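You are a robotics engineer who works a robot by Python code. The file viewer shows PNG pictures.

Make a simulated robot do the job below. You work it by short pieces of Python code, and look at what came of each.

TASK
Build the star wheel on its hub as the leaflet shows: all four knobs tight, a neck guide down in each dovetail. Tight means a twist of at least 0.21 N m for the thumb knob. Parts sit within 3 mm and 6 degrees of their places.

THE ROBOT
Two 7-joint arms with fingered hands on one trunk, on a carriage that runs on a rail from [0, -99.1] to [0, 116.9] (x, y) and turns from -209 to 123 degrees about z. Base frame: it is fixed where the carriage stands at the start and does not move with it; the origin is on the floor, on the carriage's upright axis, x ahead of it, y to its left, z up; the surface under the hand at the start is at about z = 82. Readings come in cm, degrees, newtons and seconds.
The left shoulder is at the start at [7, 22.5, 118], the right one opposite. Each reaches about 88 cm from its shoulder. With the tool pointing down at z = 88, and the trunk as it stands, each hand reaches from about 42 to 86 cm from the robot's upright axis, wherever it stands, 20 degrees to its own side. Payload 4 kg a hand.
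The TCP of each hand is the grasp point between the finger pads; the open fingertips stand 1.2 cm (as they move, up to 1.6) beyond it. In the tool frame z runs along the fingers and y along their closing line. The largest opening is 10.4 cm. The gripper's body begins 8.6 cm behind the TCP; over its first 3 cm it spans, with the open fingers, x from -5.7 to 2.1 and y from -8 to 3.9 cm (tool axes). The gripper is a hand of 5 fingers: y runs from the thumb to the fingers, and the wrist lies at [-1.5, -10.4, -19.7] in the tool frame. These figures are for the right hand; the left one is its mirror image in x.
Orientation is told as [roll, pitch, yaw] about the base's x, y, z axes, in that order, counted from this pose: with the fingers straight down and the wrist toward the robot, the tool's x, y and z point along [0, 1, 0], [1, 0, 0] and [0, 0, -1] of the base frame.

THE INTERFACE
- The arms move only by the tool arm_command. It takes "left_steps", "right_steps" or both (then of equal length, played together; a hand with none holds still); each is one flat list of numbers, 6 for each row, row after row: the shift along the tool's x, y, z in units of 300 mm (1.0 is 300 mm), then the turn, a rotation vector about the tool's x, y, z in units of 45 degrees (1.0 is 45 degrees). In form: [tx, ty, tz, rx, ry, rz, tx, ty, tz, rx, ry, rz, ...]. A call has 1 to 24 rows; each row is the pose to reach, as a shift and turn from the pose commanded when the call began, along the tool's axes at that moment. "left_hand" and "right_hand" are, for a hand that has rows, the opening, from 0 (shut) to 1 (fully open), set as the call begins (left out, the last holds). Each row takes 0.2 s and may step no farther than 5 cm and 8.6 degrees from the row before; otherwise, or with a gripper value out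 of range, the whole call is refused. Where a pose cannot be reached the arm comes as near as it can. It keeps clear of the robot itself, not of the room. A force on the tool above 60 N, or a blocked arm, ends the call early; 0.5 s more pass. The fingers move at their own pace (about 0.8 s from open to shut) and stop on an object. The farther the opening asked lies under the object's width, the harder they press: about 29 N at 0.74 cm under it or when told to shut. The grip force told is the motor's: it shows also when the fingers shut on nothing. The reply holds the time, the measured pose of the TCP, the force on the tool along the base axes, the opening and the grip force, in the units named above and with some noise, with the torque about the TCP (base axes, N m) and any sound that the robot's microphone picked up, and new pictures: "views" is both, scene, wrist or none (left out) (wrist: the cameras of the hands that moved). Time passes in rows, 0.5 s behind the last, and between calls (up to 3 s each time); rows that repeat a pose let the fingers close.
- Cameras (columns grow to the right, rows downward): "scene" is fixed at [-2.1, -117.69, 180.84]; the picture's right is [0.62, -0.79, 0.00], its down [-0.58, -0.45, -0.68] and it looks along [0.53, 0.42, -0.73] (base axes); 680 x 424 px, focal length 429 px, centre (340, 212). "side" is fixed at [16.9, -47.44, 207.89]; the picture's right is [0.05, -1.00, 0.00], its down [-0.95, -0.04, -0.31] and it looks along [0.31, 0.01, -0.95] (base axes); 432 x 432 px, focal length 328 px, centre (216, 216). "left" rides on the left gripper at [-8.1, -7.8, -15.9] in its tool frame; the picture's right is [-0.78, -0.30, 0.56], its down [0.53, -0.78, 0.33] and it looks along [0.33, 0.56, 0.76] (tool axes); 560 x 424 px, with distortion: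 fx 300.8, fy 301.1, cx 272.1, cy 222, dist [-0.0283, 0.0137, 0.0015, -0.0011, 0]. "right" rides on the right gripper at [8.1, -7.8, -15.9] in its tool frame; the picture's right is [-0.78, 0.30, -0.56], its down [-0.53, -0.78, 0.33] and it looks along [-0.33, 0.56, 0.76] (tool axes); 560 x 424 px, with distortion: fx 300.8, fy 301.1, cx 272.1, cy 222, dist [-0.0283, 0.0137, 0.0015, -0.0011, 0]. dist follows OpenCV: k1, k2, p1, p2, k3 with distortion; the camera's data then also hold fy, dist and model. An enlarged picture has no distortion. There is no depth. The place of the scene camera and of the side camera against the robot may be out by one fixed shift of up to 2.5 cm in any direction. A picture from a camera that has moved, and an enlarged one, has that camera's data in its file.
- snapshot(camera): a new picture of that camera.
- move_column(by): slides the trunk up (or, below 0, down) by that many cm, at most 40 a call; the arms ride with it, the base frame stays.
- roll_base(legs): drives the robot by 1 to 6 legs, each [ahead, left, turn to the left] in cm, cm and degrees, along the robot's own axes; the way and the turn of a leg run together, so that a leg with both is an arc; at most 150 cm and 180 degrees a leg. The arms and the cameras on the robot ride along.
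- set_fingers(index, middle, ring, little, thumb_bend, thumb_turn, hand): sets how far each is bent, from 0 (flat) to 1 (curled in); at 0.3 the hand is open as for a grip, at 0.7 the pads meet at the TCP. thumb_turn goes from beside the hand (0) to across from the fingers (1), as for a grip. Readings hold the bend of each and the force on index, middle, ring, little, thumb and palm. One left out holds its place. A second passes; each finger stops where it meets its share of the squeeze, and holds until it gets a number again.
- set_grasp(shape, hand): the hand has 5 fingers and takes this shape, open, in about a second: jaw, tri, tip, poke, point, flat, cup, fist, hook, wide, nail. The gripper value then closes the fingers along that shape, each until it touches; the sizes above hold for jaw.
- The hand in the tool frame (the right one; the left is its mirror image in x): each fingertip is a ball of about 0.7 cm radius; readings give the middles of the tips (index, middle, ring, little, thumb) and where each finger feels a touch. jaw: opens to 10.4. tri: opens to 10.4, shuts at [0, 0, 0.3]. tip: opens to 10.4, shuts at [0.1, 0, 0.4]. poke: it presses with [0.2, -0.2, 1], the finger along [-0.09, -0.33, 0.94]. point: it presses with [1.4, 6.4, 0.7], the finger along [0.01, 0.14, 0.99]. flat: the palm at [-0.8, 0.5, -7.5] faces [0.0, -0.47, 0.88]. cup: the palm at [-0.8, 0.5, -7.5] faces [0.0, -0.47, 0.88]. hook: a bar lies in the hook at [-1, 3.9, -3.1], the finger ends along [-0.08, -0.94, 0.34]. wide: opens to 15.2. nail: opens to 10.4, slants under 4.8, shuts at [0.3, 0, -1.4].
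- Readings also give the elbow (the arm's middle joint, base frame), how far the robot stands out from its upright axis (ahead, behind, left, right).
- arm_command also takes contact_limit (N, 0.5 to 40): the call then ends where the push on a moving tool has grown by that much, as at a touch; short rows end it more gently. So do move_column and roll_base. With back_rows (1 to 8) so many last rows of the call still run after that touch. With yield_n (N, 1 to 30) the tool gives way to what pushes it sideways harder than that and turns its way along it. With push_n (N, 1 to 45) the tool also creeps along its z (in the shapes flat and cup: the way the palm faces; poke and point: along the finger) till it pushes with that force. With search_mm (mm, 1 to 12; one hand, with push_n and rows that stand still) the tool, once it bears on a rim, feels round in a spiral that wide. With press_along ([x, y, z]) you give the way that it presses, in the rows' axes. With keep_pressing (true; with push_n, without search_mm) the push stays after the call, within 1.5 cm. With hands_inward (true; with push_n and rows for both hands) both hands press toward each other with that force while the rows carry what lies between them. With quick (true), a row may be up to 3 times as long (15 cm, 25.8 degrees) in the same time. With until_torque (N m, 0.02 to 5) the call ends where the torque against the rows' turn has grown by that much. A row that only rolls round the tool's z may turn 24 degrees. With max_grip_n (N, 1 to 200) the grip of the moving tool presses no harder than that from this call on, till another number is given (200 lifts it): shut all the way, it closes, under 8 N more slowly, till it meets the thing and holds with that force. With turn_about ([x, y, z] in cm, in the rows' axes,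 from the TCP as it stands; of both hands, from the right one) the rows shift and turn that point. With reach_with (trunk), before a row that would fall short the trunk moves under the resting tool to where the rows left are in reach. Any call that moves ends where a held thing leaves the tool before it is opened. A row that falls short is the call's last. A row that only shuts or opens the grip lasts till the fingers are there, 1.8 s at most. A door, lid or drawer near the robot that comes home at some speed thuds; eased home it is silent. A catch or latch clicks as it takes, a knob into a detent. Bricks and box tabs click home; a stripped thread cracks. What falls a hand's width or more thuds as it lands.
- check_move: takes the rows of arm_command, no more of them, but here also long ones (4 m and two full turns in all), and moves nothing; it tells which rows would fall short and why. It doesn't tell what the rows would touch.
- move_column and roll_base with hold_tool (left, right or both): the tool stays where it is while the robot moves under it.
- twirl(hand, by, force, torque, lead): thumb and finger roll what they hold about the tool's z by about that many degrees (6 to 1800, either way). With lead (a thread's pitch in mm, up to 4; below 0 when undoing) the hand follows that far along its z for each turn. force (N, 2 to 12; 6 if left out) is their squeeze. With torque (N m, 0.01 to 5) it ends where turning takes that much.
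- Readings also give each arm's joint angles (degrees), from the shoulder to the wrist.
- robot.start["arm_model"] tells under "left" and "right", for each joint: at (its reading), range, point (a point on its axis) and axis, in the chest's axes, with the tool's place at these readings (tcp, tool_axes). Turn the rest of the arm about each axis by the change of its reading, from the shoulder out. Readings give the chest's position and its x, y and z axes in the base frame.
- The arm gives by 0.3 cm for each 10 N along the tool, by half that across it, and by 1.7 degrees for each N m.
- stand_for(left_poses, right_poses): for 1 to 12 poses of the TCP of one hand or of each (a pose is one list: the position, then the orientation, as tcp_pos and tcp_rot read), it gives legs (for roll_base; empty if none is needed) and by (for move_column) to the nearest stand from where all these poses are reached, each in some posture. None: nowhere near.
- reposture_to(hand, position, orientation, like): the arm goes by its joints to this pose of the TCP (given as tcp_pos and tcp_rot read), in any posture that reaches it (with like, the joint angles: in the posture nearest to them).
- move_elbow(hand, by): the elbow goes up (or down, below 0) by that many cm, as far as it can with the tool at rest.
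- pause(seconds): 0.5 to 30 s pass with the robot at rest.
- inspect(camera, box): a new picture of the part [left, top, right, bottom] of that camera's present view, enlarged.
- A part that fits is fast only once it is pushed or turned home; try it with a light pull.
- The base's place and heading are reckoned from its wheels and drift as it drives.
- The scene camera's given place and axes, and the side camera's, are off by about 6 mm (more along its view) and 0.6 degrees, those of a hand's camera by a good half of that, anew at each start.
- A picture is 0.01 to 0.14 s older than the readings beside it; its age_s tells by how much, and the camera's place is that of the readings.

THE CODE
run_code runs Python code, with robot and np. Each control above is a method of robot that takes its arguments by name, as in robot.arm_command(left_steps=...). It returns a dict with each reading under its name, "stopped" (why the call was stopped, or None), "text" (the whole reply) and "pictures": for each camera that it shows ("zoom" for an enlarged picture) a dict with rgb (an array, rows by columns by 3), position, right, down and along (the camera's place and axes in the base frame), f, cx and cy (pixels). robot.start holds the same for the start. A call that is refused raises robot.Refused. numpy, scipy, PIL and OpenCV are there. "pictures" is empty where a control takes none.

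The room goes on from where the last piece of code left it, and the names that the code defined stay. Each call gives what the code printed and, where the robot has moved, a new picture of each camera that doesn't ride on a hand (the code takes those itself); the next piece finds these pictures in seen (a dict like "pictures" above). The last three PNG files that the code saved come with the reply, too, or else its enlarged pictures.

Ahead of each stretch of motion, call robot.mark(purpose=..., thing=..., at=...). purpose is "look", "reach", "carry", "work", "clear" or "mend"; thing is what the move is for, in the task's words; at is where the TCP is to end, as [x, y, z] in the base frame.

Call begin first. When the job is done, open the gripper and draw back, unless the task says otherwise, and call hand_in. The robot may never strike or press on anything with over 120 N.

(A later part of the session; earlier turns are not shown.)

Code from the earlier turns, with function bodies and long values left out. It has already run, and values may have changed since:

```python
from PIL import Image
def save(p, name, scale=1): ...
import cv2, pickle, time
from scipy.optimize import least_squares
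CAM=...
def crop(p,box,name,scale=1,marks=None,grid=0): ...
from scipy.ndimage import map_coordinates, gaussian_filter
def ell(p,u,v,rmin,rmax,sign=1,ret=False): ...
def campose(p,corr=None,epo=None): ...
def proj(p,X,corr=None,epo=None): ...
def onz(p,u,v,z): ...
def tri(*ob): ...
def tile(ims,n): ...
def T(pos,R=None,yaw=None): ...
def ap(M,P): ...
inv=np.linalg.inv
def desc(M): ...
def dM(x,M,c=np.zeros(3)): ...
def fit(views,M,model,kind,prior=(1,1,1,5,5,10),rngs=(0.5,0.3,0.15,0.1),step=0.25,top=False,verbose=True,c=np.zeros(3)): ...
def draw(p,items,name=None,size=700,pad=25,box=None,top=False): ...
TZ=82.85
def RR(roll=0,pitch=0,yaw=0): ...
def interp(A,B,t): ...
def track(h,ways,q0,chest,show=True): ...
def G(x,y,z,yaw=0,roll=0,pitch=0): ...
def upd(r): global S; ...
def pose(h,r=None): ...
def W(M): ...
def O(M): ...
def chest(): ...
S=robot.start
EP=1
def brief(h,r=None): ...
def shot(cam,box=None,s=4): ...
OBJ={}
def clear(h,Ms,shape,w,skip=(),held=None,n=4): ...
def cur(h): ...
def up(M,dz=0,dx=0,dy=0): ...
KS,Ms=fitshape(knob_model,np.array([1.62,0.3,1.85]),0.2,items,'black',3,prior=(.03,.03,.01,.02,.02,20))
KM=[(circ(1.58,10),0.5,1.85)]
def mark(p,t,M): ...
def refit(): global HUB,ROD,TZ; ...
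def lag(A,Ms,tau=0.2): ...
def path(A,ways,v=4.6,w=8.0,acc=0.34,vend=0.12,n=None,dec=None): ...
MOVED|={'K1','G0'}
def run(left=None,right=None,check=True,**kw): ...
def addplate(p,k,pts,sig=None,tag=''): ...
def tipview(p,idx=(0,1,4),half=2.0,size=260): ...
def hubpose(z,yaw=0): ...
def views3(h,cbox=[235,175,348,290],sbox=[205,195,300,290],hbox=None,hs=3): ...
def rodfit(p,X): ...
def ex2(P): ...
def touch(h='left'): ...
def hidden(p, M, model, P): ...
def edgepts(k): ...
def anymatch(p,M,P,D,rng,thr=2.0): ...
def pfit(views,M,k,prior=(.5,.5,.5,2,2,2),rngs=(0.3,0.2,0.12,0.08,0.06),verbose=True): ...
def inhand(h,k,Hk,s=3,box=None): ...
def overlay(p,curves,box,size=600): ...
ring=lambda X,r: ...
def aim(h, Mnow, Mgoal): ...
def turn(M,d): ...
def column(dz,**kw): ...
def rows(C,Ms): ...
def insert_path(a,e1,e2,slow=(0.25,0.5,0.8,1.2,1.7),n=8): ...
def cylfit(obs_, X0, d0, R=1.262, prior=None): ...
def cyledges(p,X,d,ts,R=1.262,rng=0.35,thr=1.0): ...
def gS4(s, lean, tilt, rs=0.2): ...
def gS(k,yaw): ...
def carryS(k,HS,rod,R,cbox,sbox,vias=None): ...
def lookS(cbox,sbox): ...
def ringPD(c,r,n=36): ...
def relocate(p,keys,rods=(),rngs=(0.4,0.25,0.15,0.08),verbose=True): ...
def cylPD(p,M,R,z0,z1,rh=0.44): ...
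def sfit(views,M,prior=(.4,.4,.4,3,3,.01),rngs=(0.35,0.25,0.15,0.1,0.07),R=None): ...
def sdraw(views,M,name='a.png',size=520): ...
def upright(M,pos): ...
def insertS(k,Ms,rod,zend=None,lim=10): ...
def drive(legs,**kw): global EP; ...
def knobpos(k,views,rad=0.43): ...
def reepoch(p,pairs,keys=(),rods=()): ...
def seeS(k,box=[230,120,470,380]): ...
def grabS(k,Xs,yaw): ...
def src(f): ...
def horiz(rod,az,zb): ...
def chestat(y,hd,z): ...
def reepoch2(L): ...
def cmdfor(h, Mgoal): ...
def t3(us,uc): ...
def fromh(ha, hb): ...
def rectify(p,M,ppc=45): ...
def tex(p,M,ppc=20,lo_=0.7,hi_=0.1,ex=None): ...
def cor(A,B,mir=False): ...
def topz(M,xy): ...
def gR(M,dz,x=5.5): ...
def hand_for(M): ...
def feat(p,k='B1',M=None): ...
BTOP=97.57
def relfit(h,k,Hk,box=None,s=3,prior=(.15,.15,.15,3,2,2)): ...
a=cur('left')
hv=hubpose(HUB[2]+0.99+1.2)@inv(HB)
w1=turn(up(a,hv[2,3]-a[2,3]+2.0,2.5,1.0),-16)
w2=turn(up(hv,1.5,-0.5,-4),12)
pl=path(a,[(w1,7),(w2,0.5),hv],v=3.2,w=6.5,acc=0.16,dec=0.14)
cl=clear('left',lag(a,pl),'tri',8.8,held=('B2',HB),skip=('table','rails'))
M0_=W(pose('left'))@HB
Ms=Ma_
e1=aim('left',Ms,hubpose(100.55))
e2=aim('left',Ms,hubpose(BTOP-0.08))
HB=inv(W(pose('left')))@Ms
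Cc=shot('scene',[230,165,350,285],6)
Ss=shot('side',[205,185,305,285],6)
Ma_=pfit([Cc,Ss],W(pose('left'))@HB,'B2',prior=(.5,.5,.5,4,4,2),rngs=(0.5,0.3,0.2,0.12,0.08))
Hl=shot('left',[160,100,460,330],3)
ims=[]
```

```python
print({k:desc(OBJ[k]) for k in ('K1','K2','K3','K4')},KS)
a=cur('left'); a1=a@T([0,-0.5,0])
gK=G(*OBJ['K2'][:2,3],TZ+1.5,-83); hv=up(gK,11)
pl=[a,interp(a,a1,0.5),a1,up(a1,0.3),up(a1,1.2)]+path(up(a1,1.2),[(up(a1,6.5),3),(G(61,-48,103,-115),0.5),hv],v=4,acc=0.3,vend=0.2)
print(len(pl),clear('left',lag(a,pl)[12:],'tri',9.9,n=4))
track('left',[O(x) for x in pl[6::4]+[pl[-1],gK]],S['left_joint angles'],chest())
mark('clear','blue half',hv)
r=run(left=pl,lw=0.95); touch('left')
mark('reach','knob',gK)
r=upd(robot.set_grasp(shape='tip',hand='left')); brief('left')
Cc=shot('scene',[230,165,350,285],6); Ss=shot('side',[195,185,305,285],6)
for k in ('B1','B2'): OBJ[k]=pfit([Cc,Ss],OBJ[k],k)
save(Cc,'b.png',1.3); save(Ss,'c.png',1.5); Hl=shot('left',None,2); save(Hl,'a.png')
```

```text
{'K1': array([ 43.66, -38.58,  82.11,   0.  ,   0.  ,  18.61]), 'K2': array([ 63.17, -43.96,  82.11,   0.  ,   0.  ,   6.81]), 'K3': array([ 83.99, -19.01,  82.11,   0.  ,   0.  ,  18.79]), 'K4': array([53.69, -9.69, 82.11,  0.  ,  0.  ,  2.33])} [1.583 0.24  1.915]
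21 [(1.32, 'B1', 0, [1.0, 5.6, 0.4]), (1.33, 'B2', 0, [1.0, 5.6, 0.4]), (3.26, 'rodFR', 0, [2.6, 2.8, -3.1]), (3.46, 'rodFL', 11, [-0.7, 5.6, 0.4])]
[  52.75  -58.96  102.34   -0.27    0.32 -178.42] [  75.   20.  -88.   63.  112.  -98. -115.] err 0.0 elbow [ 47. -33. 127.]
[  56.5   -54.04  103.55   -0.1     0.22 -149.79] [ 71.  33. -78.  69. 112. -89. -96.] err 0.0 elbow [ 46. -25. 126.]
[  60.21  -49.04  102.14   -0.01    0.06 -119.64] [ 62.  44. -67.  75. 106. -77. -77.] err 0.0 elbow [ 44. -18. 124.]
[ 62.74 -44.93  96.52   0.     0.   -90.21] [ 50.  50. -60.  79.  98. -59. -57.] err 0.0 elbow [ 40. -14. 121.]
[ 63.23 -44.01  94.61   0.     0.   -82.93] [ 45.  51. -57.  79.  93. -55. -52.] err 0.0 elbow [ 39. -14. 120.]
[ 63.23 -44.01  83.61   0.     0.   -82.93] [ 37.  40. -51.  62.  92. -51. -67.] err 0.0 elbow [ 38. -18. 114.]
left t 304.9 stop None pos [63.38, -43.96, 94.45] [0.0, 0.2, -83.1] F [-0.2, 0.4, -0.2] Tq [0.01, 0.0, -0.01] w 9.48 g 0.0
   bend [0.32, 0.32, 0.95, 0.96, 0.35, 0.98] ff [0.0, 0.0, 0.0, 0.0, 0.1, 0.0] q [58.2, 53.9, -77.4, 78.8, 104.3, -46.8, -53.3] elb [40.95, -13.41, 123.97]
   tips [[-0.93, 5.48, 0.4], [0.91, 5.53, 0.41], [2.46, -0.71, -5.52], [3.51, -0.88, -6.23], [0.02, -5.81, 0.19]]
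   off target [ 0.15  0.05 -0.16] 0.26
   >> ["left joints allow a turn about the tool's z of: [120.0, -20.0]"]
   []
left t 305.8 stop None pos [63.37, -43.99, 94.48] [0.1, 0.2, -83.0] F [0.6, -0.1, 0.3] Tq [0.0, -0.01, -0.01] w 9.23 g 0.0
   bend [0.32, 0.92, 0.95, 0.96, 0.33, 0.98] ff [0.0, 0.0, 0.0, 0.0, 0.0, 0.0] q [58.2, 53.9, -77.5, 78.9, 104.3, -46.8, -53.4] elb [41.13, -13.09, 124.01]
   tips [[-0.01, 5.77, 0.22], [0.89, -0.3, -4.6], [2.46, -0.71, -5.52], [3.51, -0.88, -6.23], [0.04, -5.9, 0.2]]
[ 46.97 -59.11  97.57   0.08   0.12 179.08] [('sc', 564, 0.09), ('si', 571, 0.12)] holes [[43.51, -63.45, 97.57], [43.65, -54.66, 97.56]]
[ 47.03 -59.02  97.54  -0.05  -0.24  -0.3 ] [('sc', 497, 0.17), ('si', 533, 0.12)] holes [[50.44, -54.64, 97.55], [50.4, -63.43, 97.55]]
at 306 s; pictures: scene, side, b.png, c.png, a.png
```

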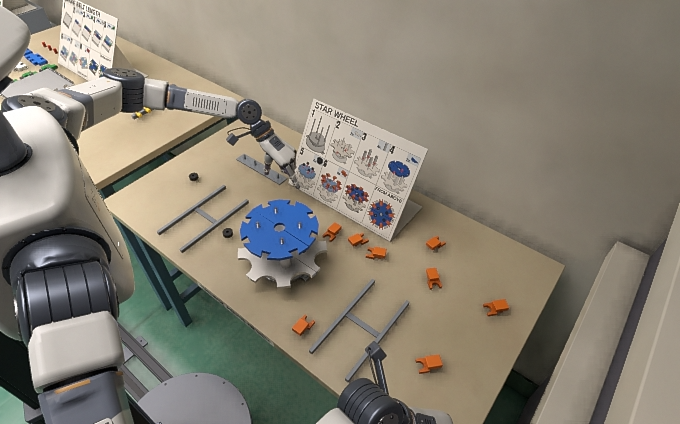

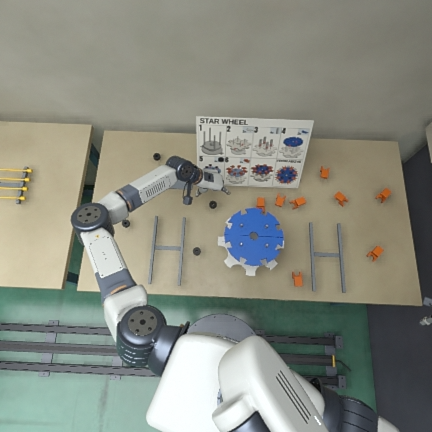

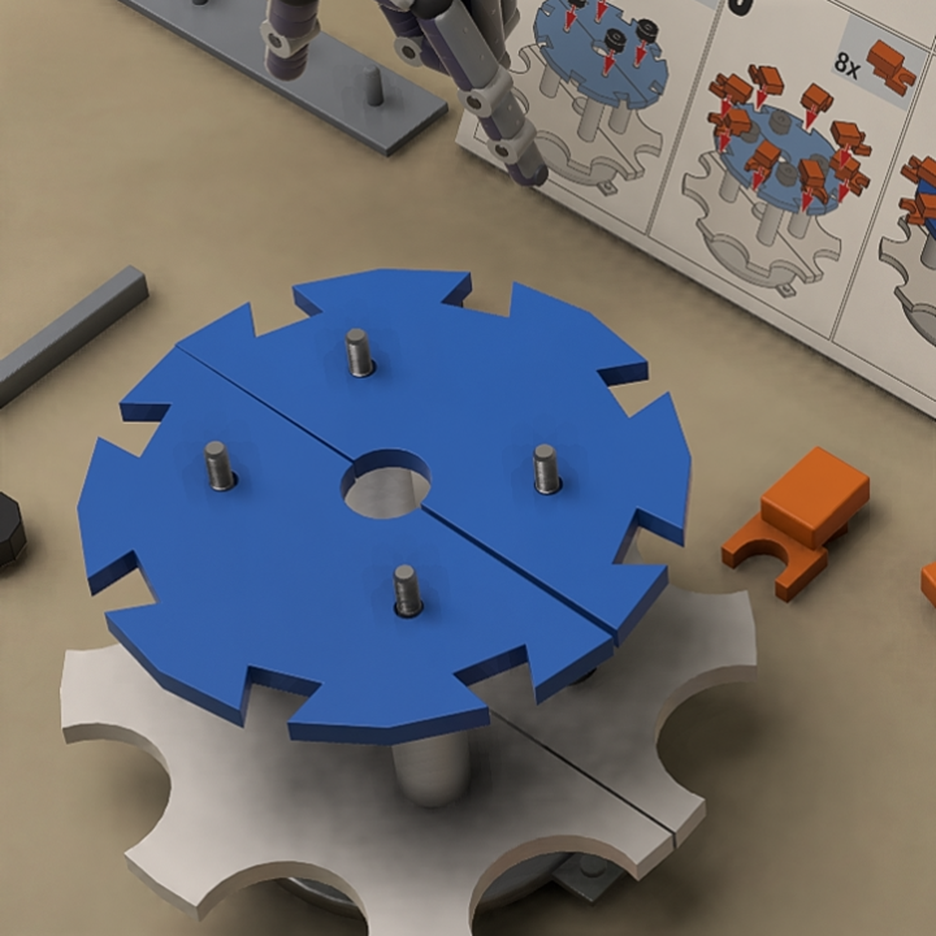

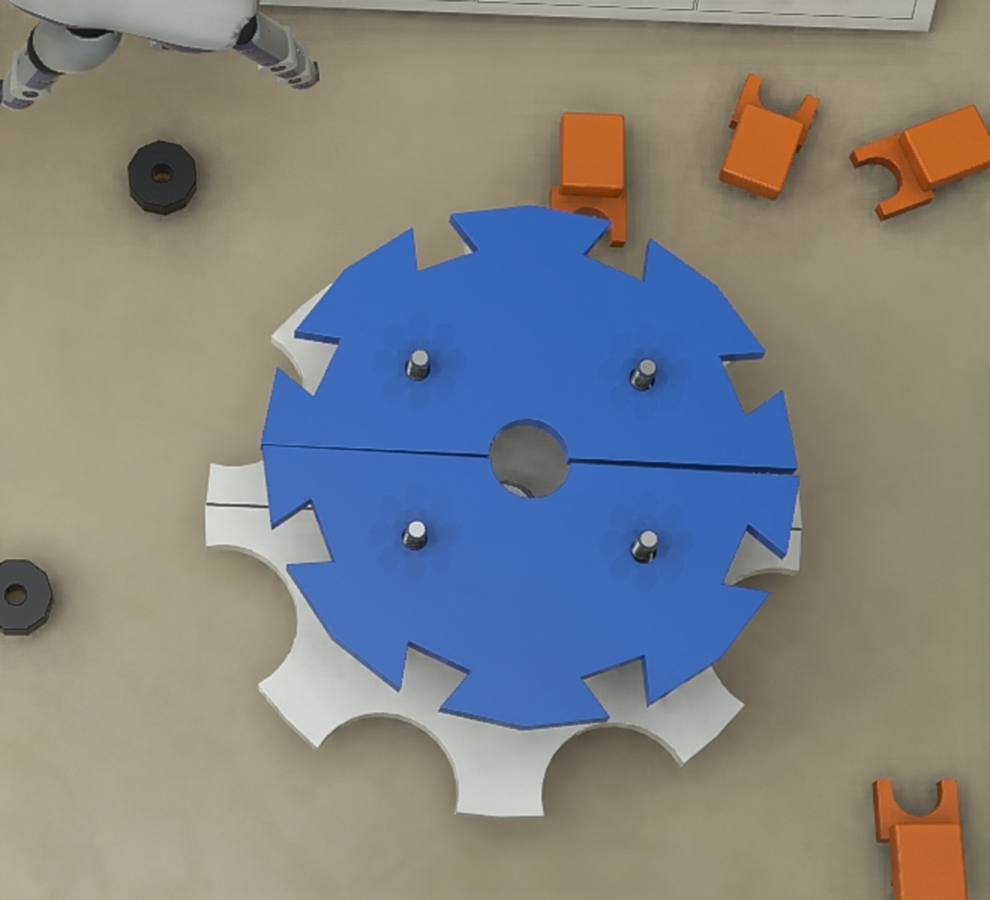

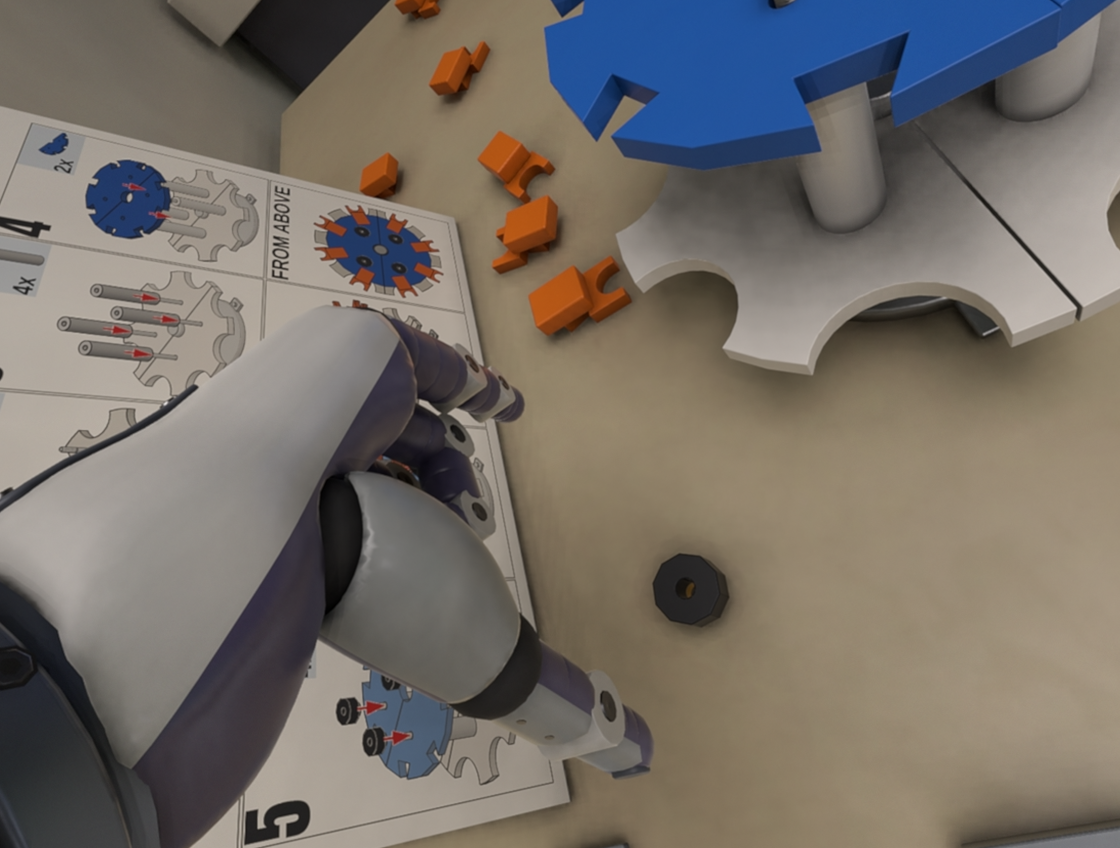

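```python
def seeK(k,h='left',half=40,show='a.png'):
    p0=robot.snapshot(camera=h)['pictures'][h]; p0=dict(p0); p0['cam']=h; p0['ep']=EP
    X=ap(OBJ[k],[0,0,1.85]); u=proj(p0,X); p=shot(h,[int(u[0])-half,int(u[1])-half,int(u[0])+half,int(u[1])+half],6)
    M=fit([p],OBJ[k],KM,'black',prior=(.6,.6,.02,.1,.1,6),rngs=(0.6,0.4,0.2,0.1),step=0.1)
    u=proj(p,ap(M,[0,0,1.85])); r0=0.43*p['f']/np.linalg.norm(X-campose(p)[1]); e=ell(p,*u,0.5*r0,1.5*r0); Y=onz(p,*e,TZ+1.85)
    print(k,'map',OBJ[k][:2,3].round(2),'outline',M[:2,3].round(2),'hole',Y[:2].round(2))
    if show: draw(p,[(M,KM)],show,600)
    return M,Y,p
Mk,Y,p_=seeK('K2')
```

```text
[ 63.22 -44.12  82.11  -0.05   0.06   7.94] [('le', 107, 0.07)]
K2 map [ 63.17 -43.96] outline [ 63.22 -44.12] hole [ 63.19 -44.08]
at 306 s; pictures: a.png
```

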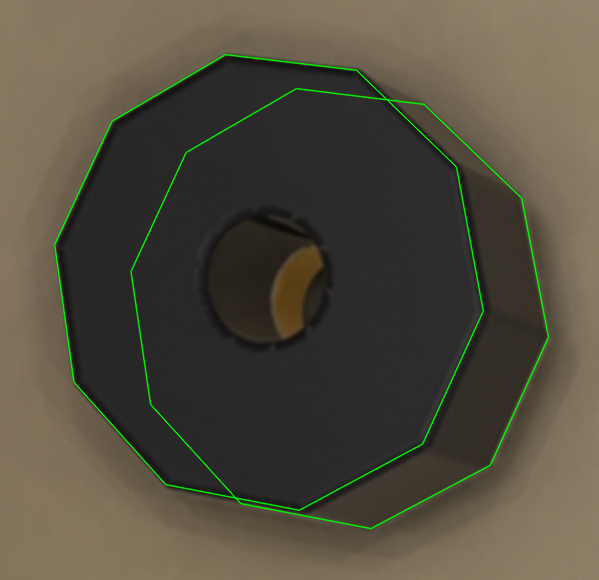

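```python
def grabK(k,Mk,yaw0):
    yw=desc(Mk)[5]+18; yw=yw+36*round((yaw0-yw)/36)
    g=G(*Mk[:2,3],TZ+1.52,yw); g=T(g[:3,3]+(cur('left')[:3,3]-W(pose('left'))[:3,3])*0.5,g[:3,:3])
    a=cur('left'); pl=path(a,[(up(g,3.5),0.5),g],v=3,acc=0.3,dec=0.15)
    print(len(pl),clear('left',lag(a,pl)[6:],'tip',4.3,n=4))
    mark('reach','knob',g)
    r=run(left=pl,lw=0.41,quiet=True); print(r['left_tcp_pos'],r['left_contact_force'],r['left_finger forces'],r['left_gripper_width'])
    assert np.linalg.norm(r['left_contact_force'])<3 and not r['stopped']
    OBJ[k]=Mk; p=shot('left',[240,220,350,330],6); M=fit([p],Mk,KM,'black',prior=(.4,.4,.05,.1,.1,4),rngs=(0.5,0.3,0.2,0.1),step=0.1)
    print('  in tool',ap(inv(W(pose('left')))@M,[0,0,1.18]).round(2)); draw(p,[(M,KM)],'a.png',700,pad=120); return M
Mk=grabK('K2',Mk,-83)
```

```text
8 [(0.44, 'K2', 13, [0.0, -2.8, 0.2]), (0.57, 'table', 13, [-0.1, 2.8, 0.4]), (5.5, 'leaf', 13, [4.2, 2.2, -3.8]), (5.93, 'leafbase', 13, [4.2, 2.2, -3.8])]
   >> ["left joints allow a turn about the tool's z of: [50.0, -20.0]"]
[63.3, -44.15, 83.78] [-0.1, -0.2, -0.6] [0.0, 0.1, 0.1, 0.0, 0.0, 0.0] 4.3
[ 63.28 -44.    82.01   0.03   0.13   8.12] [('le', 108, 0.08)]
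  in tool [ 0.06 -0.09  0.59]
at 308 s; pictures: scene, side, a.png
```

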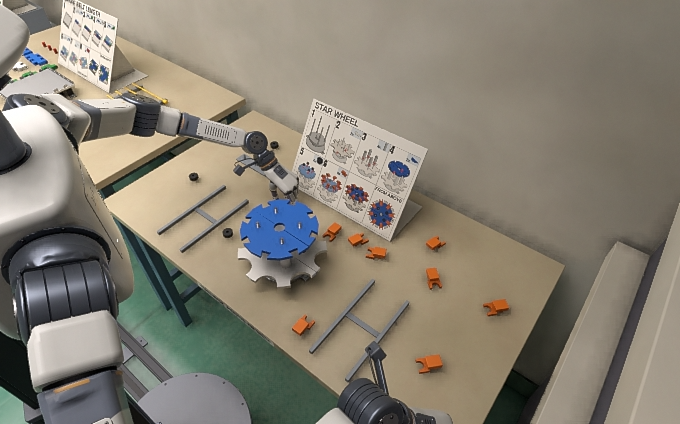

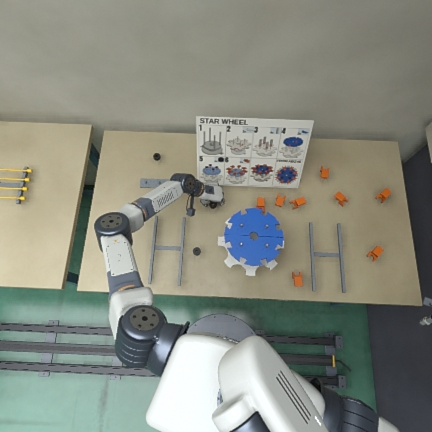

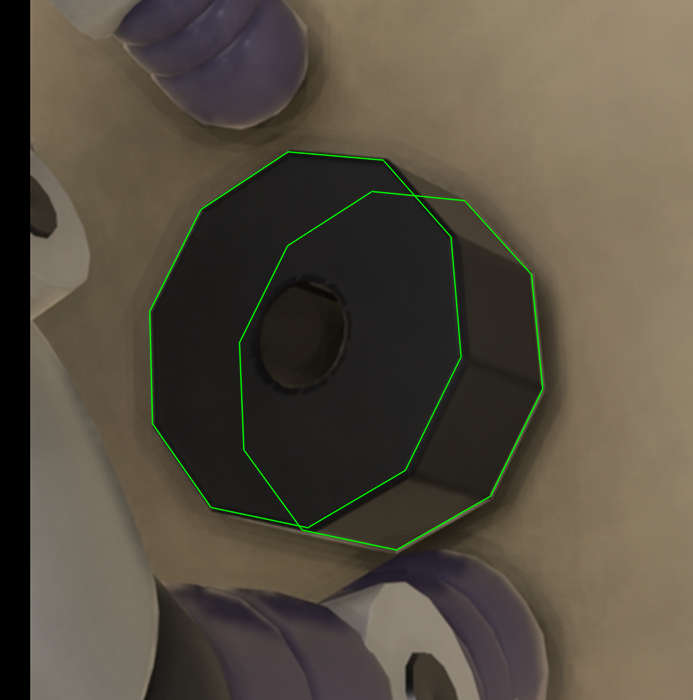

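```python
def kfit(HK,prior=(.3,.3,.2,4,4,6),box=[240,215,350,325],name='a.png'):
    p=shot('left',box,6); Hm=W(pose('left')); M=fit([p],Hm@HK,KM,'black',prior=prior,rngs=(0.4,0.25,0.15,0.1),step=0.1,c=np.array([0,0,1.1]),verbose=False)
    H2=inv(Hm)@M; print('  knob in tool: top',ap(H2,[0,0,1.9]).round(2),'bottom',H2[:3,3].round(2))
    if name: draw(p,[(M,KM)],name,700,pad=120)
    return H2,p
a=up(cur('left'),-0.25)
r=run(left=[a]*4,lw=0,max_grip_n=8,check=False); touch('left')
HK,_=kfit(inv(W(pose('left')))@Mk); MOVED.add('K2')
```

```text
left t 309.4 stop None pos [63.29, -44.22, 83.43] [0.0, -0.2, -82.2] F [-0.4, 0.1, 0.0] Tq [0.01, -0.01, 0.02] w 2.78 g 3.7
   bend [0.59, 0.95, 0.97, 0.98, 0.58, 1.0] ff [6.3, 0.1, 0.0, 0.0, 6.2, 0.0] q [47.9, 44.0, -75.0, 62.0, 109.0, -41.0, -68.2] elb [40.31, -17.48, 118.25]
   tips [[-0.04, 2.02, 0.47], [0.89, -0.39, -5.0], [2.53, -0.7, -5.99], [3.59, -0.83, -6.45], [0.0, -2.23, 0.27]]
   off target [ 0.03 -0.05 -0.03] 0.19
   >> ["left joints allow a turn about the tool's z of: [50.0, -20.0]"]
   ['left_touch: [[-0.09, 1.43, 0.33], -, -, -, [-0.16, -1.72, 0.26]]']
  knob in tool: top [ 0.04  0.03 -0.56] bottom [-0.04 -0.06  1.34]
at 309 s; pictures: scene, side, a.png
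```

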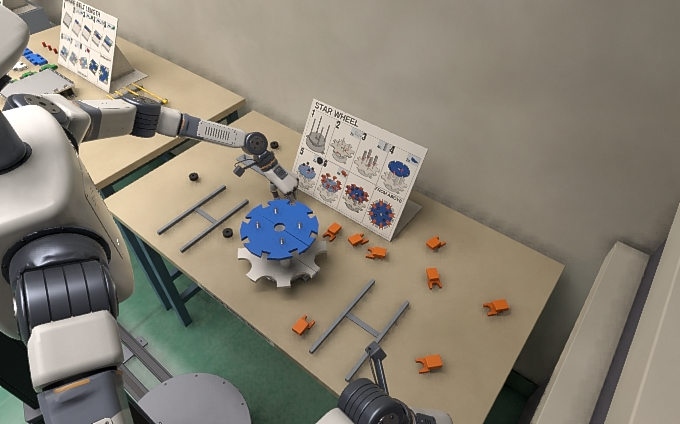

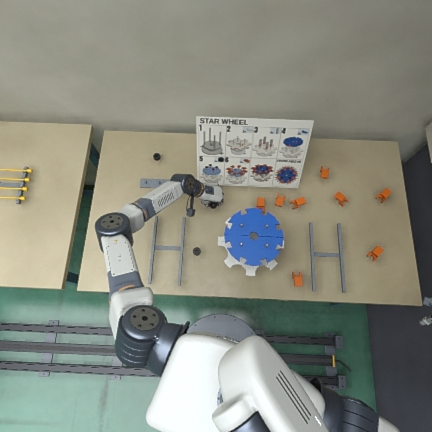

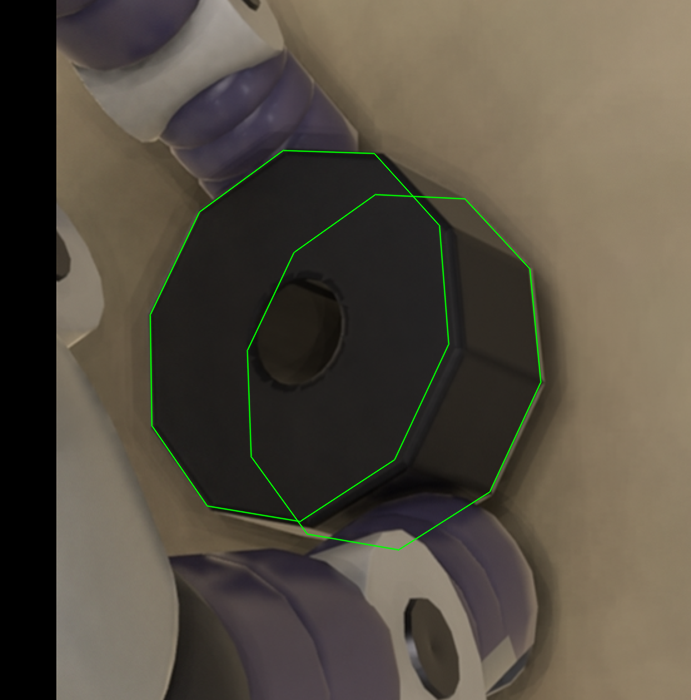

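```python
def knobPD(p,M,R=1.583,z0=0.24,z1=1.915):
    t=ap(inv(M),campose(p)[1]); V=np.c_[R*np.cos(np.radians(36*np.arange(11))),R*np.sin(np.radians(36*np.arange(11)))]; Ps=[];Ds=[];Ws=[]
    vis=[(np.dot((V[i]+V[i+1])/2,t[:2]-(V[i]+V[i+1])/2)>0) for i in range(10)]
    for i in range(10):
        d=np.r_[V[i+1]-V[i],0]; d/=np.linalg.norm(d)
        for s_ in np.linspace(0.15,0.85,7):
            q=V[i]*(1-s_)+V[i+1]*s_; Ps.append([*q,z1]); Ds.append(d); Ws.append(0.5 if vis[i] else 1)
            if vis[i]: Ps.append([*q,z0]); Ds.append(d); Ws.append(1)
        if vis[i]!=vis[i-1]:
            for z in np.linspace(z0+0.2,z1-0.2,8): Ps.append([*V[i],z]); Ds.append([0,0,1.]); Ws.append(1)
    P,D=ringPD([0,0,z1],0.45,24)
    return np.vstack([Ps,P]),np.vstack([Ds,D]),np.r_[Ws,[0.5]*24]
def kfit2(views,M,prior=(.3,.3,.3,3,3,6),rngs=(0.3,0.2,0.12,0.08),verbose=True):
    M0=M.copy(); x=np.zeros(6); sg=np.r_[prior[:3],np.radians(prior[3:])]; c=np.array([0,0,1.1])
    for p in views:
        if 'gam' not in p: p['gam']=1; p['f32']=cv2.GaussianBlur((255*(p['rgb']/255.)**0.5).astype(np.float32),(0,0),1.0)
    for rg in rngs:
        ms=[]
        for p in views:
            ppc=p['f']/np.linalg.norm(campose(p)[1]-M[:3,3]); P,D,Wt=knobPD(p,M); i,q,n=anymatch(p,M,P,D,max(2,rg*ppc),0.8); ms.append((p,ppc,P[i],q,n,Wt[i]))
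        def res(x):
            N=dM(x,M0,c); return np.concatenate([w*((proj(p,ap(N,P))-q)*n).sum(1)/max(0.5,0.02*ppc) for p,ppc,P,q,n,w in ms if len(P)]+[x/sg])
        x=least_squares(res,x,loss='cauchy',f_scale=0.7+rg*6,x_scale=sg).x; M=dM(x,M0,c)
    if verbose: print('  knob bottom',M[:3,3].round(2),'top',ap(M,[0,0,1.915]).round(2),'tilt',np.degrees(M[:2,2]).round(1),'yaw',round(desc(M)[5],1),[(p['cam'][:2],len(P),round(float(np.median(np.abs(((proj(p,ap(M,P))-q)*n).sum(1)))/ppc*10),2)) for p,ppc,P,q,n,w in ms if len(P)])
    return M
def kdraw(views,M,name='a.png',size=560,extra=None,k=1.0):
    ims=[]
    for p in views:
        P,_,_=knobPD(p,M); u=proj(p,ap(M,P)); c=(u.max(0)+u.min(0))/2; hw=(u.max(0)-u.min(0)).max()*k
        if extra is not None: u=np.vstack([u,proj(p,extra)])
        ims.append(crop(p,[c[0]-hw,c[1]-hw,c[0]+hw,c[1]+hw],None,size/(2*hw),marks=u)[:size,:size])
    Image.fromarray(tile(ims,len(ims))).save(name)
def boxof(cam,X,half):
    p0=dict(robot.snapshot(camera=cam)['pictures'][cam]); p0['cam']=cam; p0['ep']=EP; u=proj(p0,X); W_,H_=CAM[cam][:2]
    u=np.clip(u,half,[W_-half,H_-half]); return [int(u[0])-half,int(u[1])-half,int(u[0])+half,int(u[1])+half]
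HK=inv(W(pose('left')))@kfit2([_],T(Mk[:3,3]+[0,0,0.1],Mk[:3,:3]),prior=(.3,.3,.05,1,1,5)); print(HK[:3,3])
def carryK(k,HK,rod,yaw,vias=None):
    a=cur('left'); R=RR(0,0,yaw); hv=T(np.r_[ROD[rod][:2],HUB[2]+0.8]-R@HK[:3,3],R)
    pl=path(a,(vias(a,hv) if vias else [(up(a,hv[2,3]-a[2,3]+1.0),6)])+[(up(interp(a,hv,0.85),(hv[2,3]-a[2,3])*0.15+1.2),0.5),hv],v=4.2,acc=0.25,dec=0.2); cl=clear('left',lag(a,pl),'tip',3,held=(k,HK),skip=('table',)); print(len(pl),cl)
    mark('carry','knob',up(hv,-1))
    assert cl[0][0]>0.5
    r=run(left=pl); touch(); return lookK(HK,rod)
def lookK(HK,rod):
    Hl=shot('left',[190,150,430,390],4); Cc=shot('scene',boxof('scene',ROD[rod],30),6); Ss=shot('side',boxof('side',ROD[rod],24),6)
    save(Hl,'a.png'); save(Cc,'b.png',2); save(Ss,'c.png',2.4); return Hl,Cc,Ss
Hl,Cc,Ss=carryK('K2',HK,'FR',-82)
```

```text
knob bottom [ 63.68 -44.48  81.47] top [ 63.54 -44.39  83.38] tilt [-4.   2.7] yaw 13.0 [('le', 138, 0.19)]
[0.405 0.366 1.963]
14 [(1.54, 'rodFR', 27, [-1.0, 0.9, 1.5]), (2.84, 'B2', 31, [-0.6, -0.8, 1.6]), (3.51, 'B1', 31, [-1.1, 0.0, 1.6]), (3.56, 'rodFL', 22, [0.0, -2.2, 0.2])]
left t 312.7 stop None pos [49.95, -63.29, 102.01] [0.1, -0.1, -81.7] F [-1.0, 0.5, -1.3] Tq [0.02, -0.01, -0.01] w 2.73 g 3.2
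   bend [0.59, 0.98, 1.0, 1.0, 0.59, 1.0] ff [2.7, 0.0, 0.0, 0.0, 2.7, 0.0] q [68.4, 39.9, -85.5, 104.5, 68.8, -48.1, 4.5] elb [45.19, -21.29, 124.94]
   tips [[-0.04, 2.02, 0.47], [0.95, -0.41, -5.5], [2.42, -0.62, -6.22], [3.64, -0.61, -6.88], [0.13, -2.31, 0.36]]
   off target [-0.07 -0.16  0.07] 0.27
   >> ["left joints allow a turn about the tool's z of: [170.0, -160.0]"]
   ['left_touch: [[0.03, 1.54, 0.41], -, -, -, [0.06, -1.76, 0.28]]']
at 313 s; pictures: scene, side, a.png, b.png, c.png
```

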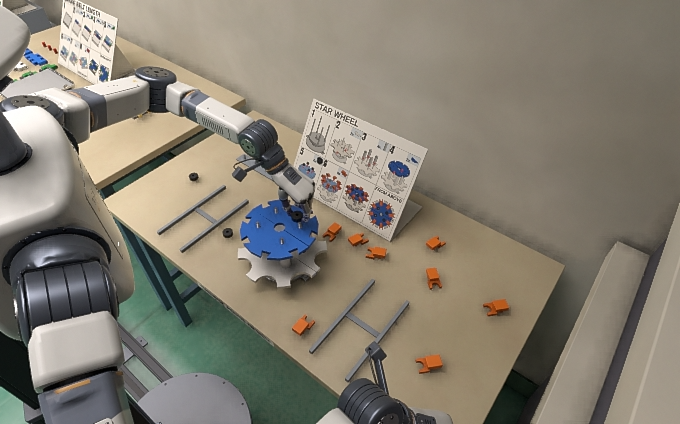

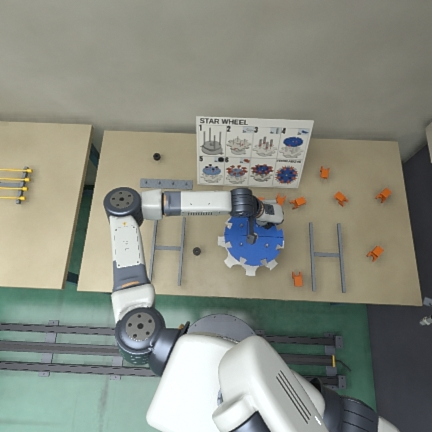

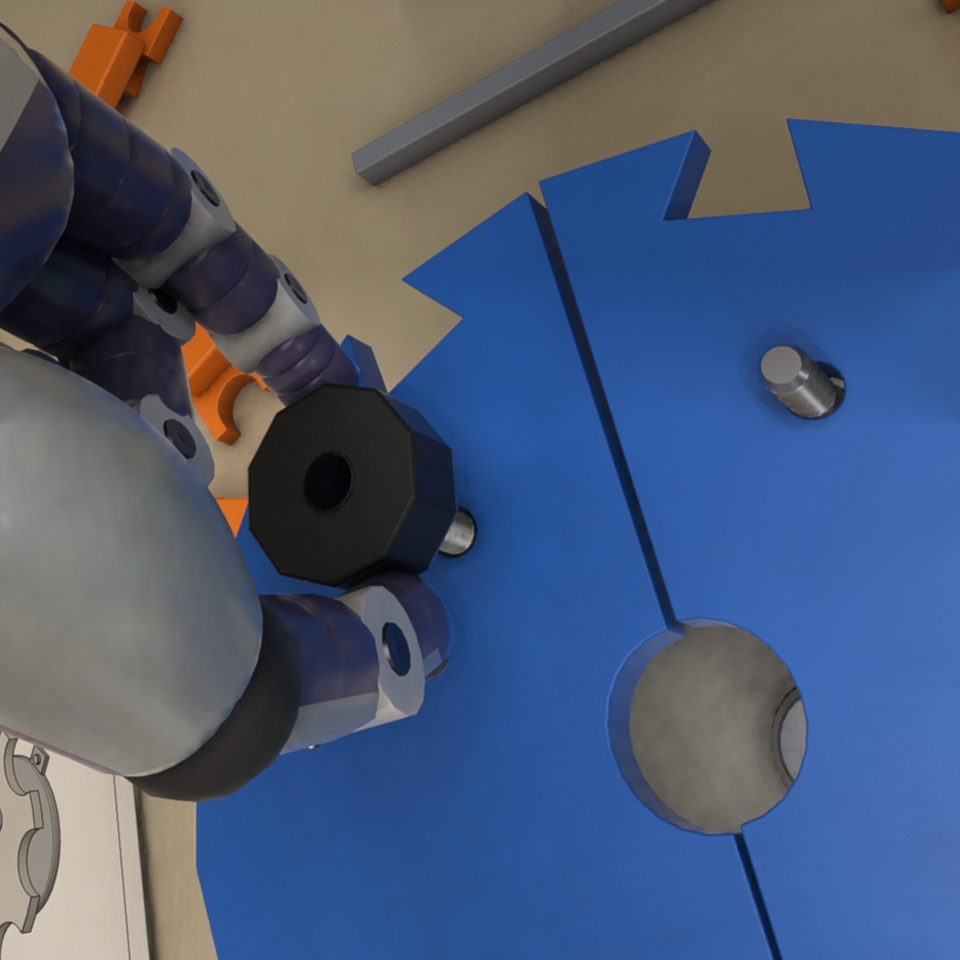

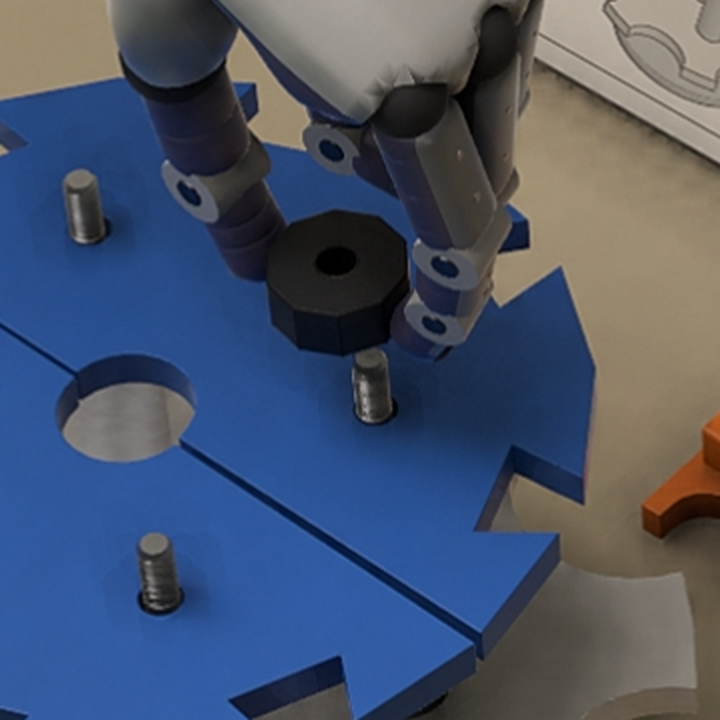

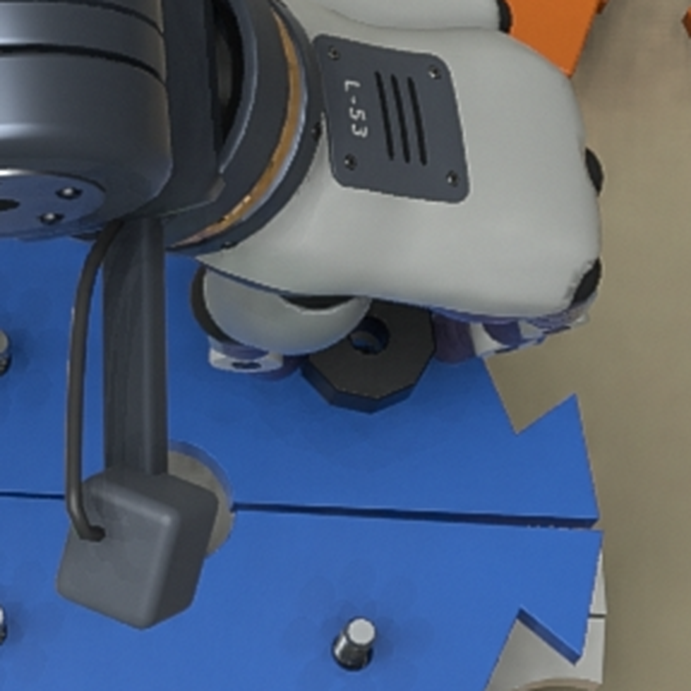

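```python
Hw=shot('left',[200,100,560,424],3); relocate(Hw,['B1','B2'],['NR']); Hl['dp']=Hw['dp'].copy()
Hl['position']=Hw['position'];
for k_ in ('right','down','along'): Hl[k_]=Hw[k_]
Hl.pop('R',None)
Xt,er=tri((Hl,(329,481)),(Cc,(335/2,260/2)),(Ss,(368/2.4,335/2.4))); print(Xt,er)
KP=[1.583,0.3,1.9]
def knobPD(p,M,sh=None):
    R,z0,z1=sh if sh is not None else KP
    t=ap(inv(M),campose(p)[1]); V=np.c_[R*np.cos(np.radians(36*np.arange(11))),R*np.sin(np.radians(36*np.arange(11)))]; Ps=[];Ds=[];Ws=[]
    vis=[(np.dot((V[i]+V[i+1])/2,t[:2]-(V[i]+V[i+1])/2)>0) for i in range(10)]
    for i in range(10):
        d=np.r_[V[i+1]-V[i],0]; d/=np.linalg.norm(d)
        for s_ in np.linspace(0.15,0.85,7):
            q=V[i]*(1-s_)+V[i+1]*s_; Ps.append([*q,z1]); Ds.append(d); Ws.append(0.3 if vis[i] else 1)
            if vis[i]: Ps.append([*q,z0]); Ds.append(d); Ws.append(1)
        if vis[i]!=vis[i-1]:
            for z in np.linspace(z0+0.2,z1-0.2,8): Ps.append([*V[i],z]); Ds.append([0,0,1.]); Ws.append(1)
    P,D=ringPD([0,0,z1],0.42,24)
    return np.vstack([Ps,P]),np.vstack([Ds,D]),np.r_[Ws,[0.5]*24]
M=T(Xt-[0,0,1.9],yaw=8)
V3=[Hl,Cc,Ss]
M=kfit2(V3,M,prior=(.2,.2,.2,2,2,6))
for it in range(3):
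    ms=[]
    for p in V3:
        ppc=p['f']/np.linalg.norm(campose(p)[1]-M[:3,3]); P,D,Wt=knobPD(p,M); i,q,n=anymatch(p,M,P,D,max(2,0.15*ppc),0.8); ms.append((p,ppc,P[i],q,n,Wt[i]))
    def res(x):
        N=dM(x[:6],M,np.array([0,0,1.1])); o=[]
        for p,ppc,P,q,n,w in ms:
            Q=P.copy(); big=np.hypot(P[:,0],P[:,1])>1; Q[big,:2]*=1+x[6]; Q[:,2]=KP[2]-(KP[2]-P[:,2])*(1+x[7]); o.append(w*((proj(p,ap(N,Q))-q)*n).sum(1)/max(0.5,0.02*ppc))
        return np.concatenate(o+[x/np.array([.2,.2,.2,.05,.05,.1,.1,.3])])
    x=least_squares(res,np.zeros(8),loss='cauchy',f_scale=1).x; M=dM(x[:6],M,np.array([0,0,1.1])); KP=[KP[0]*(1+x[6]),KP[2]-(KP[2]-KP[1])*(1+x[7]),KP[2]]; print(np.round(KP,3),desc(M))
M=kfit2(V3,M); kdraw(V3,M,k=0.8); print(ROD['FR'],(inv(W(pose('left')))@M)[:3,3])
```

```text
reloc [-0.03 -0.14 -0.  ] [-0.02 -0.03 -0.11] 599 0.15
[ 49.893 -63.116 102.582] [0.023 0.011 0.018]
  knob bottom [ 49.96 -63.18 100.62] top [ 49.93 -63.16 102.54] tilt [-1.   0.5] yaw 7.9 [('le', 135, 0.1), ('sc', 115, 0.16), ('si', 104, 0.35)]
[1.575 0.282 1.9  ] [ 49.97 -63.18 100.63  -0.9   -1.31   8.42]
[1.58  0.596 1.9  ] [ 49.95 -63.18 100.64  -0.77  -0.51   7.88]
[1.583 0.624 1.9  ] [ 49.93 -63.18 100.64  -0.65  -0.22   7.67]
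  knob bottom [ 49.93 -63.18 100.64] top [ 49.92 -63.16 102.55] tilt [-0.3  0.6] yaw 7.8 [('le', 139, 0.09), ('sc', 137, 0.09), ('si', 108, 0.18)]
[ 50.386 -63.368  99.157] [ 0.075 -0.037  1.372]
at 313 s; pictures: a.png
```

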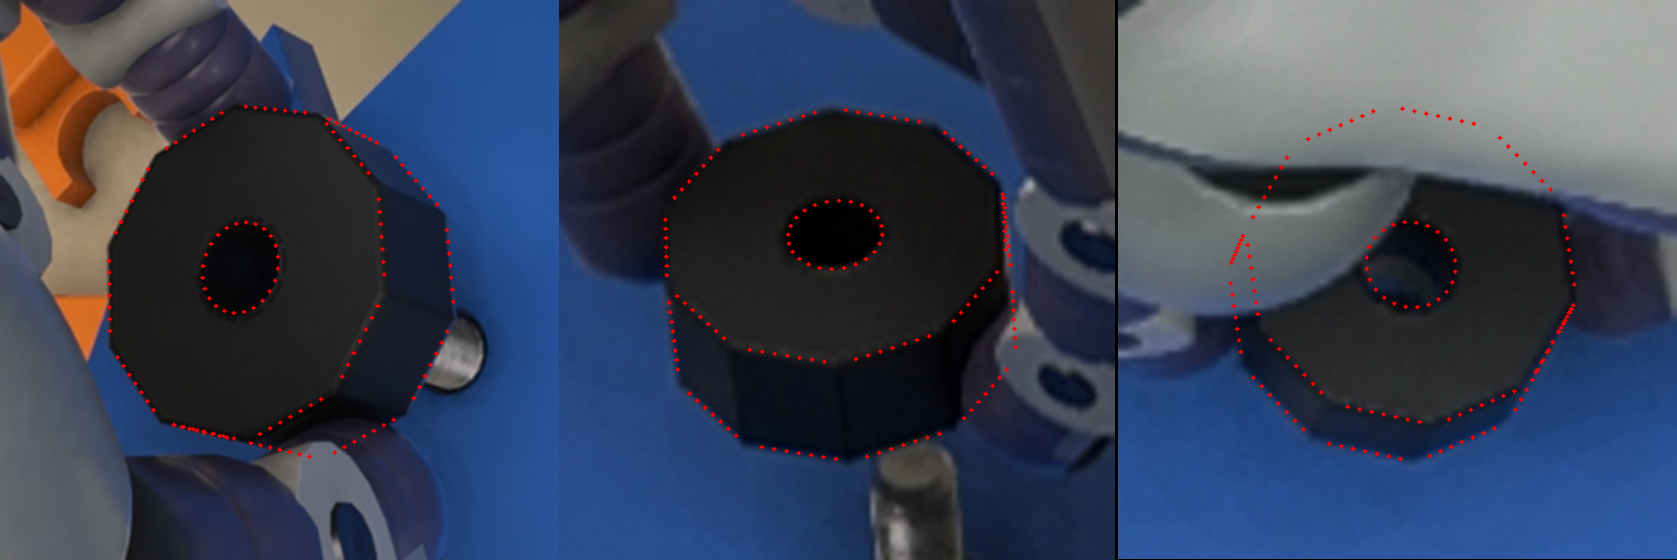

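```python
def setK(M,rod,zend=98.75,lim=2.0):
    a=cur('left'); Hm=W(pose('left')); d=ROD[rod][:2]-M[:2,3]; HK=inv(Hm)@M
    e=lambda z: T(Hm[:3,3]+[d[0],d[1],z-M[2,3]]+(a[:3,3]-Hm[:3,3])*[0.5,0.5,0],a[:3,:3])
    zs=[99.55,99.4]+list(np.arange(99.25,zend-0.01,-0.125))
    pl=[interp(a,e(99.7),0.7)]+[e(z) for z in zs]
    mark('carry','knob',e(zend))
    r=run(left=pl,contact_limit=lim); touch(); print('  bottom now',(W(pose('left'))@HK)[:3,3].round(2)); return HK
def lookK(HK,rod,prior=(.2,.2,.3,4,4,6),yaw=None):
    Hl=shot('left',[200,100,560,424],3); relocate(Hl,['B1','B2'],[])
    Cc=shot('scene',boxof('scene',ROD[rod],30),6); Ss=shot('side',boxof('side',ROD[rod],24),6); V3=[Hl,Cc,Ss]
    M=kfit2(V3,W(pose('left'))@HK,prior=prior,rngs=(0.4,0.3,0.2,0.12,0.08)); kdraw(V3,M,k=1.1); print('  rod',ROD[rod].round(2),'in tool',(inv(W(pose('left')))@M)[:3,3].round(2)); return M
HK=setK(M,'FR')
M=lookK(HK,'FR')
```

```text
left t 314.7 stop None pos [50.49, -63.41, 100.09] [0.0, -0.1, -81.7] F [-0.5, 0.5, 0.2] Tq [0.0, 0.02, 0.05] w 2.76 g 3.8
   bend [0.59, 0.98, 1.0, 1.0, 0.59, 1.0] ff [3.1, 0.0, 0.0, 0.0, 3.1, 0.0] q [66.7, 38.9, -86.0, 101.8, 68.4, -46.3, 2.7] elb [45.2, -21.66, 124.39]
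   tips [[-0.04, 2.02, 0.47], [0.95, -0.41, -5.5], [2.42, -0.62, -6.22], [3.64, -0.61, -6.88], [0.05, -2.31, 0.28]]
   off target [ 0.06  0.02 -0.03] 0.17
   >> ["left joints allow a turn about the tool's z of: [170.0, -160.0]"]
   ['left_touch: [[0.07, 1.47, 0.44], -, -, -, [-0.13, -1.71, 0.28]]']
  bottom now [ 50.47 -63.3   98.72]
  reloc [ 0.16 -0.19  0.07] [0.09 0.03 0.04] 506 0.14
  knob bottom [ 50.4  -63.39  98.78] top [ 50.43 -63.37 100.7 ] tilt [0.7 0.6] yaw 8.1 [('le', 134, 0.1), ('sc', 141, 0.09), ('si', 110, 0.22)]
  rod [ 50.39 -63.37  99.16] in tool [-0.01  0.04  1.31]
at 315 s; pictures: scene, side, a.png
```

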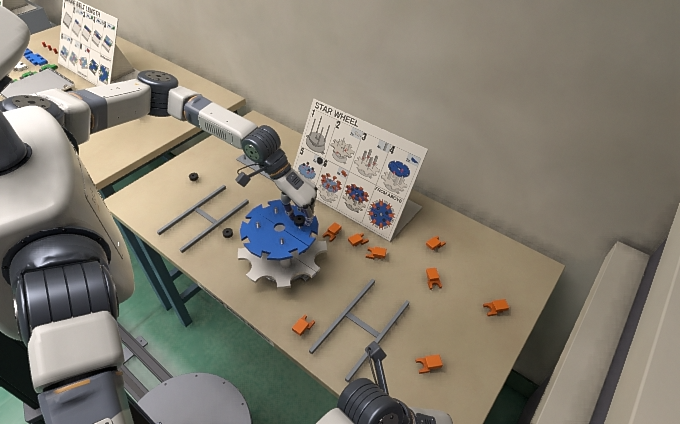

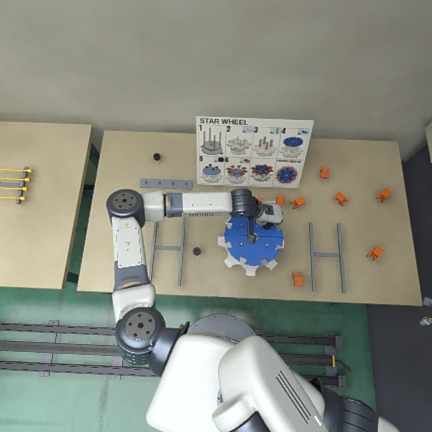

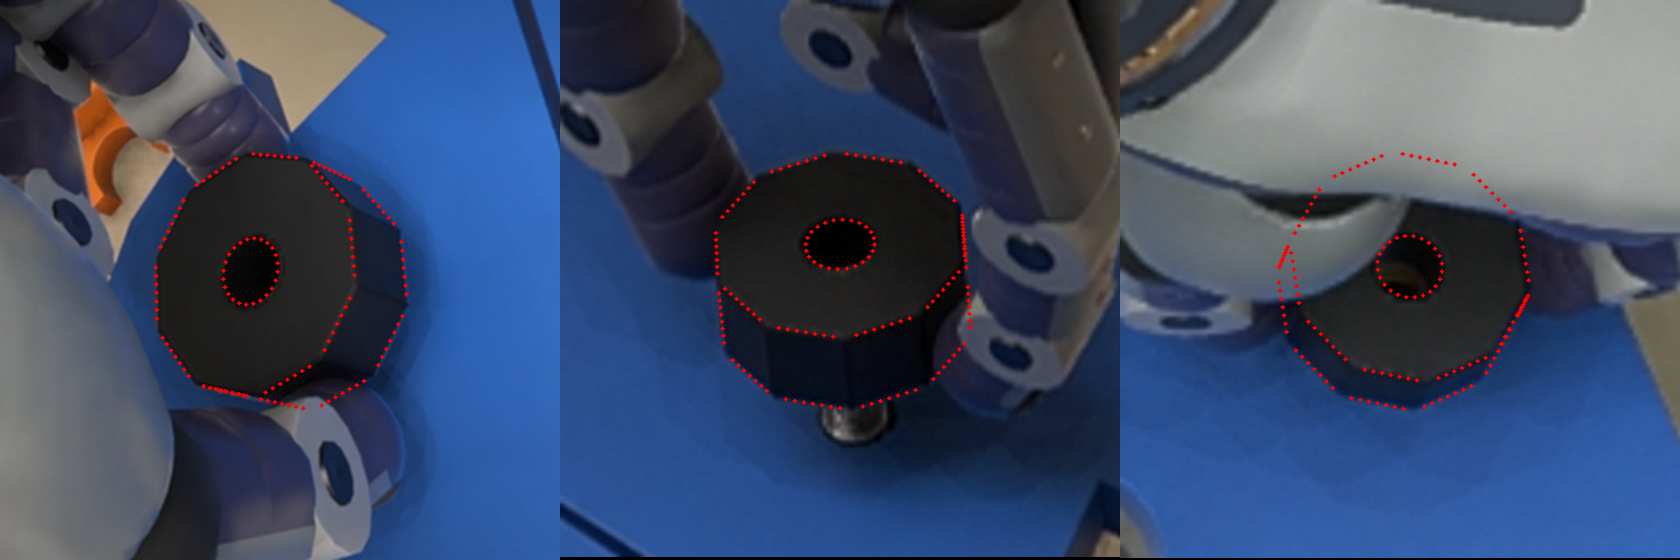

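```python
a=cur('left'); HK=inv(W(pose('left')))@M
r=run(left=[up(a,-d_) for d_ in np.arange(0.1,1.11,0.1)],contact_limit=1.8); touch(); print('  bottom now',(W(pose('left'))@HK)[:3,3].round(2))
M=lookK(HK,'FR')
```

```text
left t 317.4 stop stopped in row 11 (left hand): the force on the tool changed by as much as was asked; the commanded pose now lies on the row's line, as far along as the tool got pos [50.52, -63.5, 99.42] [0.1, -0.1, -81.7] F [-0.1, 0.5, 1.1] Tq [0.0, 0.01, 0.01] w 2.94 g 4.6
   bend [0.59, 0.98, 1.0, 1.0, 0.59, 1.0] ff [3.0, 0.1, 0.1, 0.1, 3.3, 0.0] q [65.9, 38.7, -86.1, 101.2, 67.8, -45.7, 2.5] elb [44.92, -22.04, 123.64]
   tips [[-0.04, 2.12, 0.43], [0.95, -0.41, -5.5], [2.42, -0.62, -6.22], [3.64, -0.61, -6.88], [0.05, -2.31, 0.28]]
   off target [ 0.07 -0.08  0.41] 0.13
   >> ["left joints allow a turn about the tool's z of: [170.0, -160.0]", "stopped in row 11 (left hand): the force on the tool changed by as much as was asked; the commanded pose now lies on the row's line, as far along as the tool got"]
   ['left_touch: [[-0.13, 1.61, 0.41], -, -, -, [-0.04, -1.62, 0.29]]']
  bottom now [ 50.43 -63.48  98.11]
  reloc [ 0.13 -0.13  0.08] [ 0.04  0.07 -0.06] 481 0.14
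  knob bottom [ 50.34 -63.43  98.08] top [ 50.37 -63.41  99.99] tilt [0.9 0.8] yaw 7.9 [('le', 140, 0.12), ('sc', 142, 0.1), ('si', 109, 0.22)]
  rod [ 50.39 -63.37  99.16] in tool [-0.09 -0.01  1.34]
at 317 s; pictures: scene, side, a.png
```

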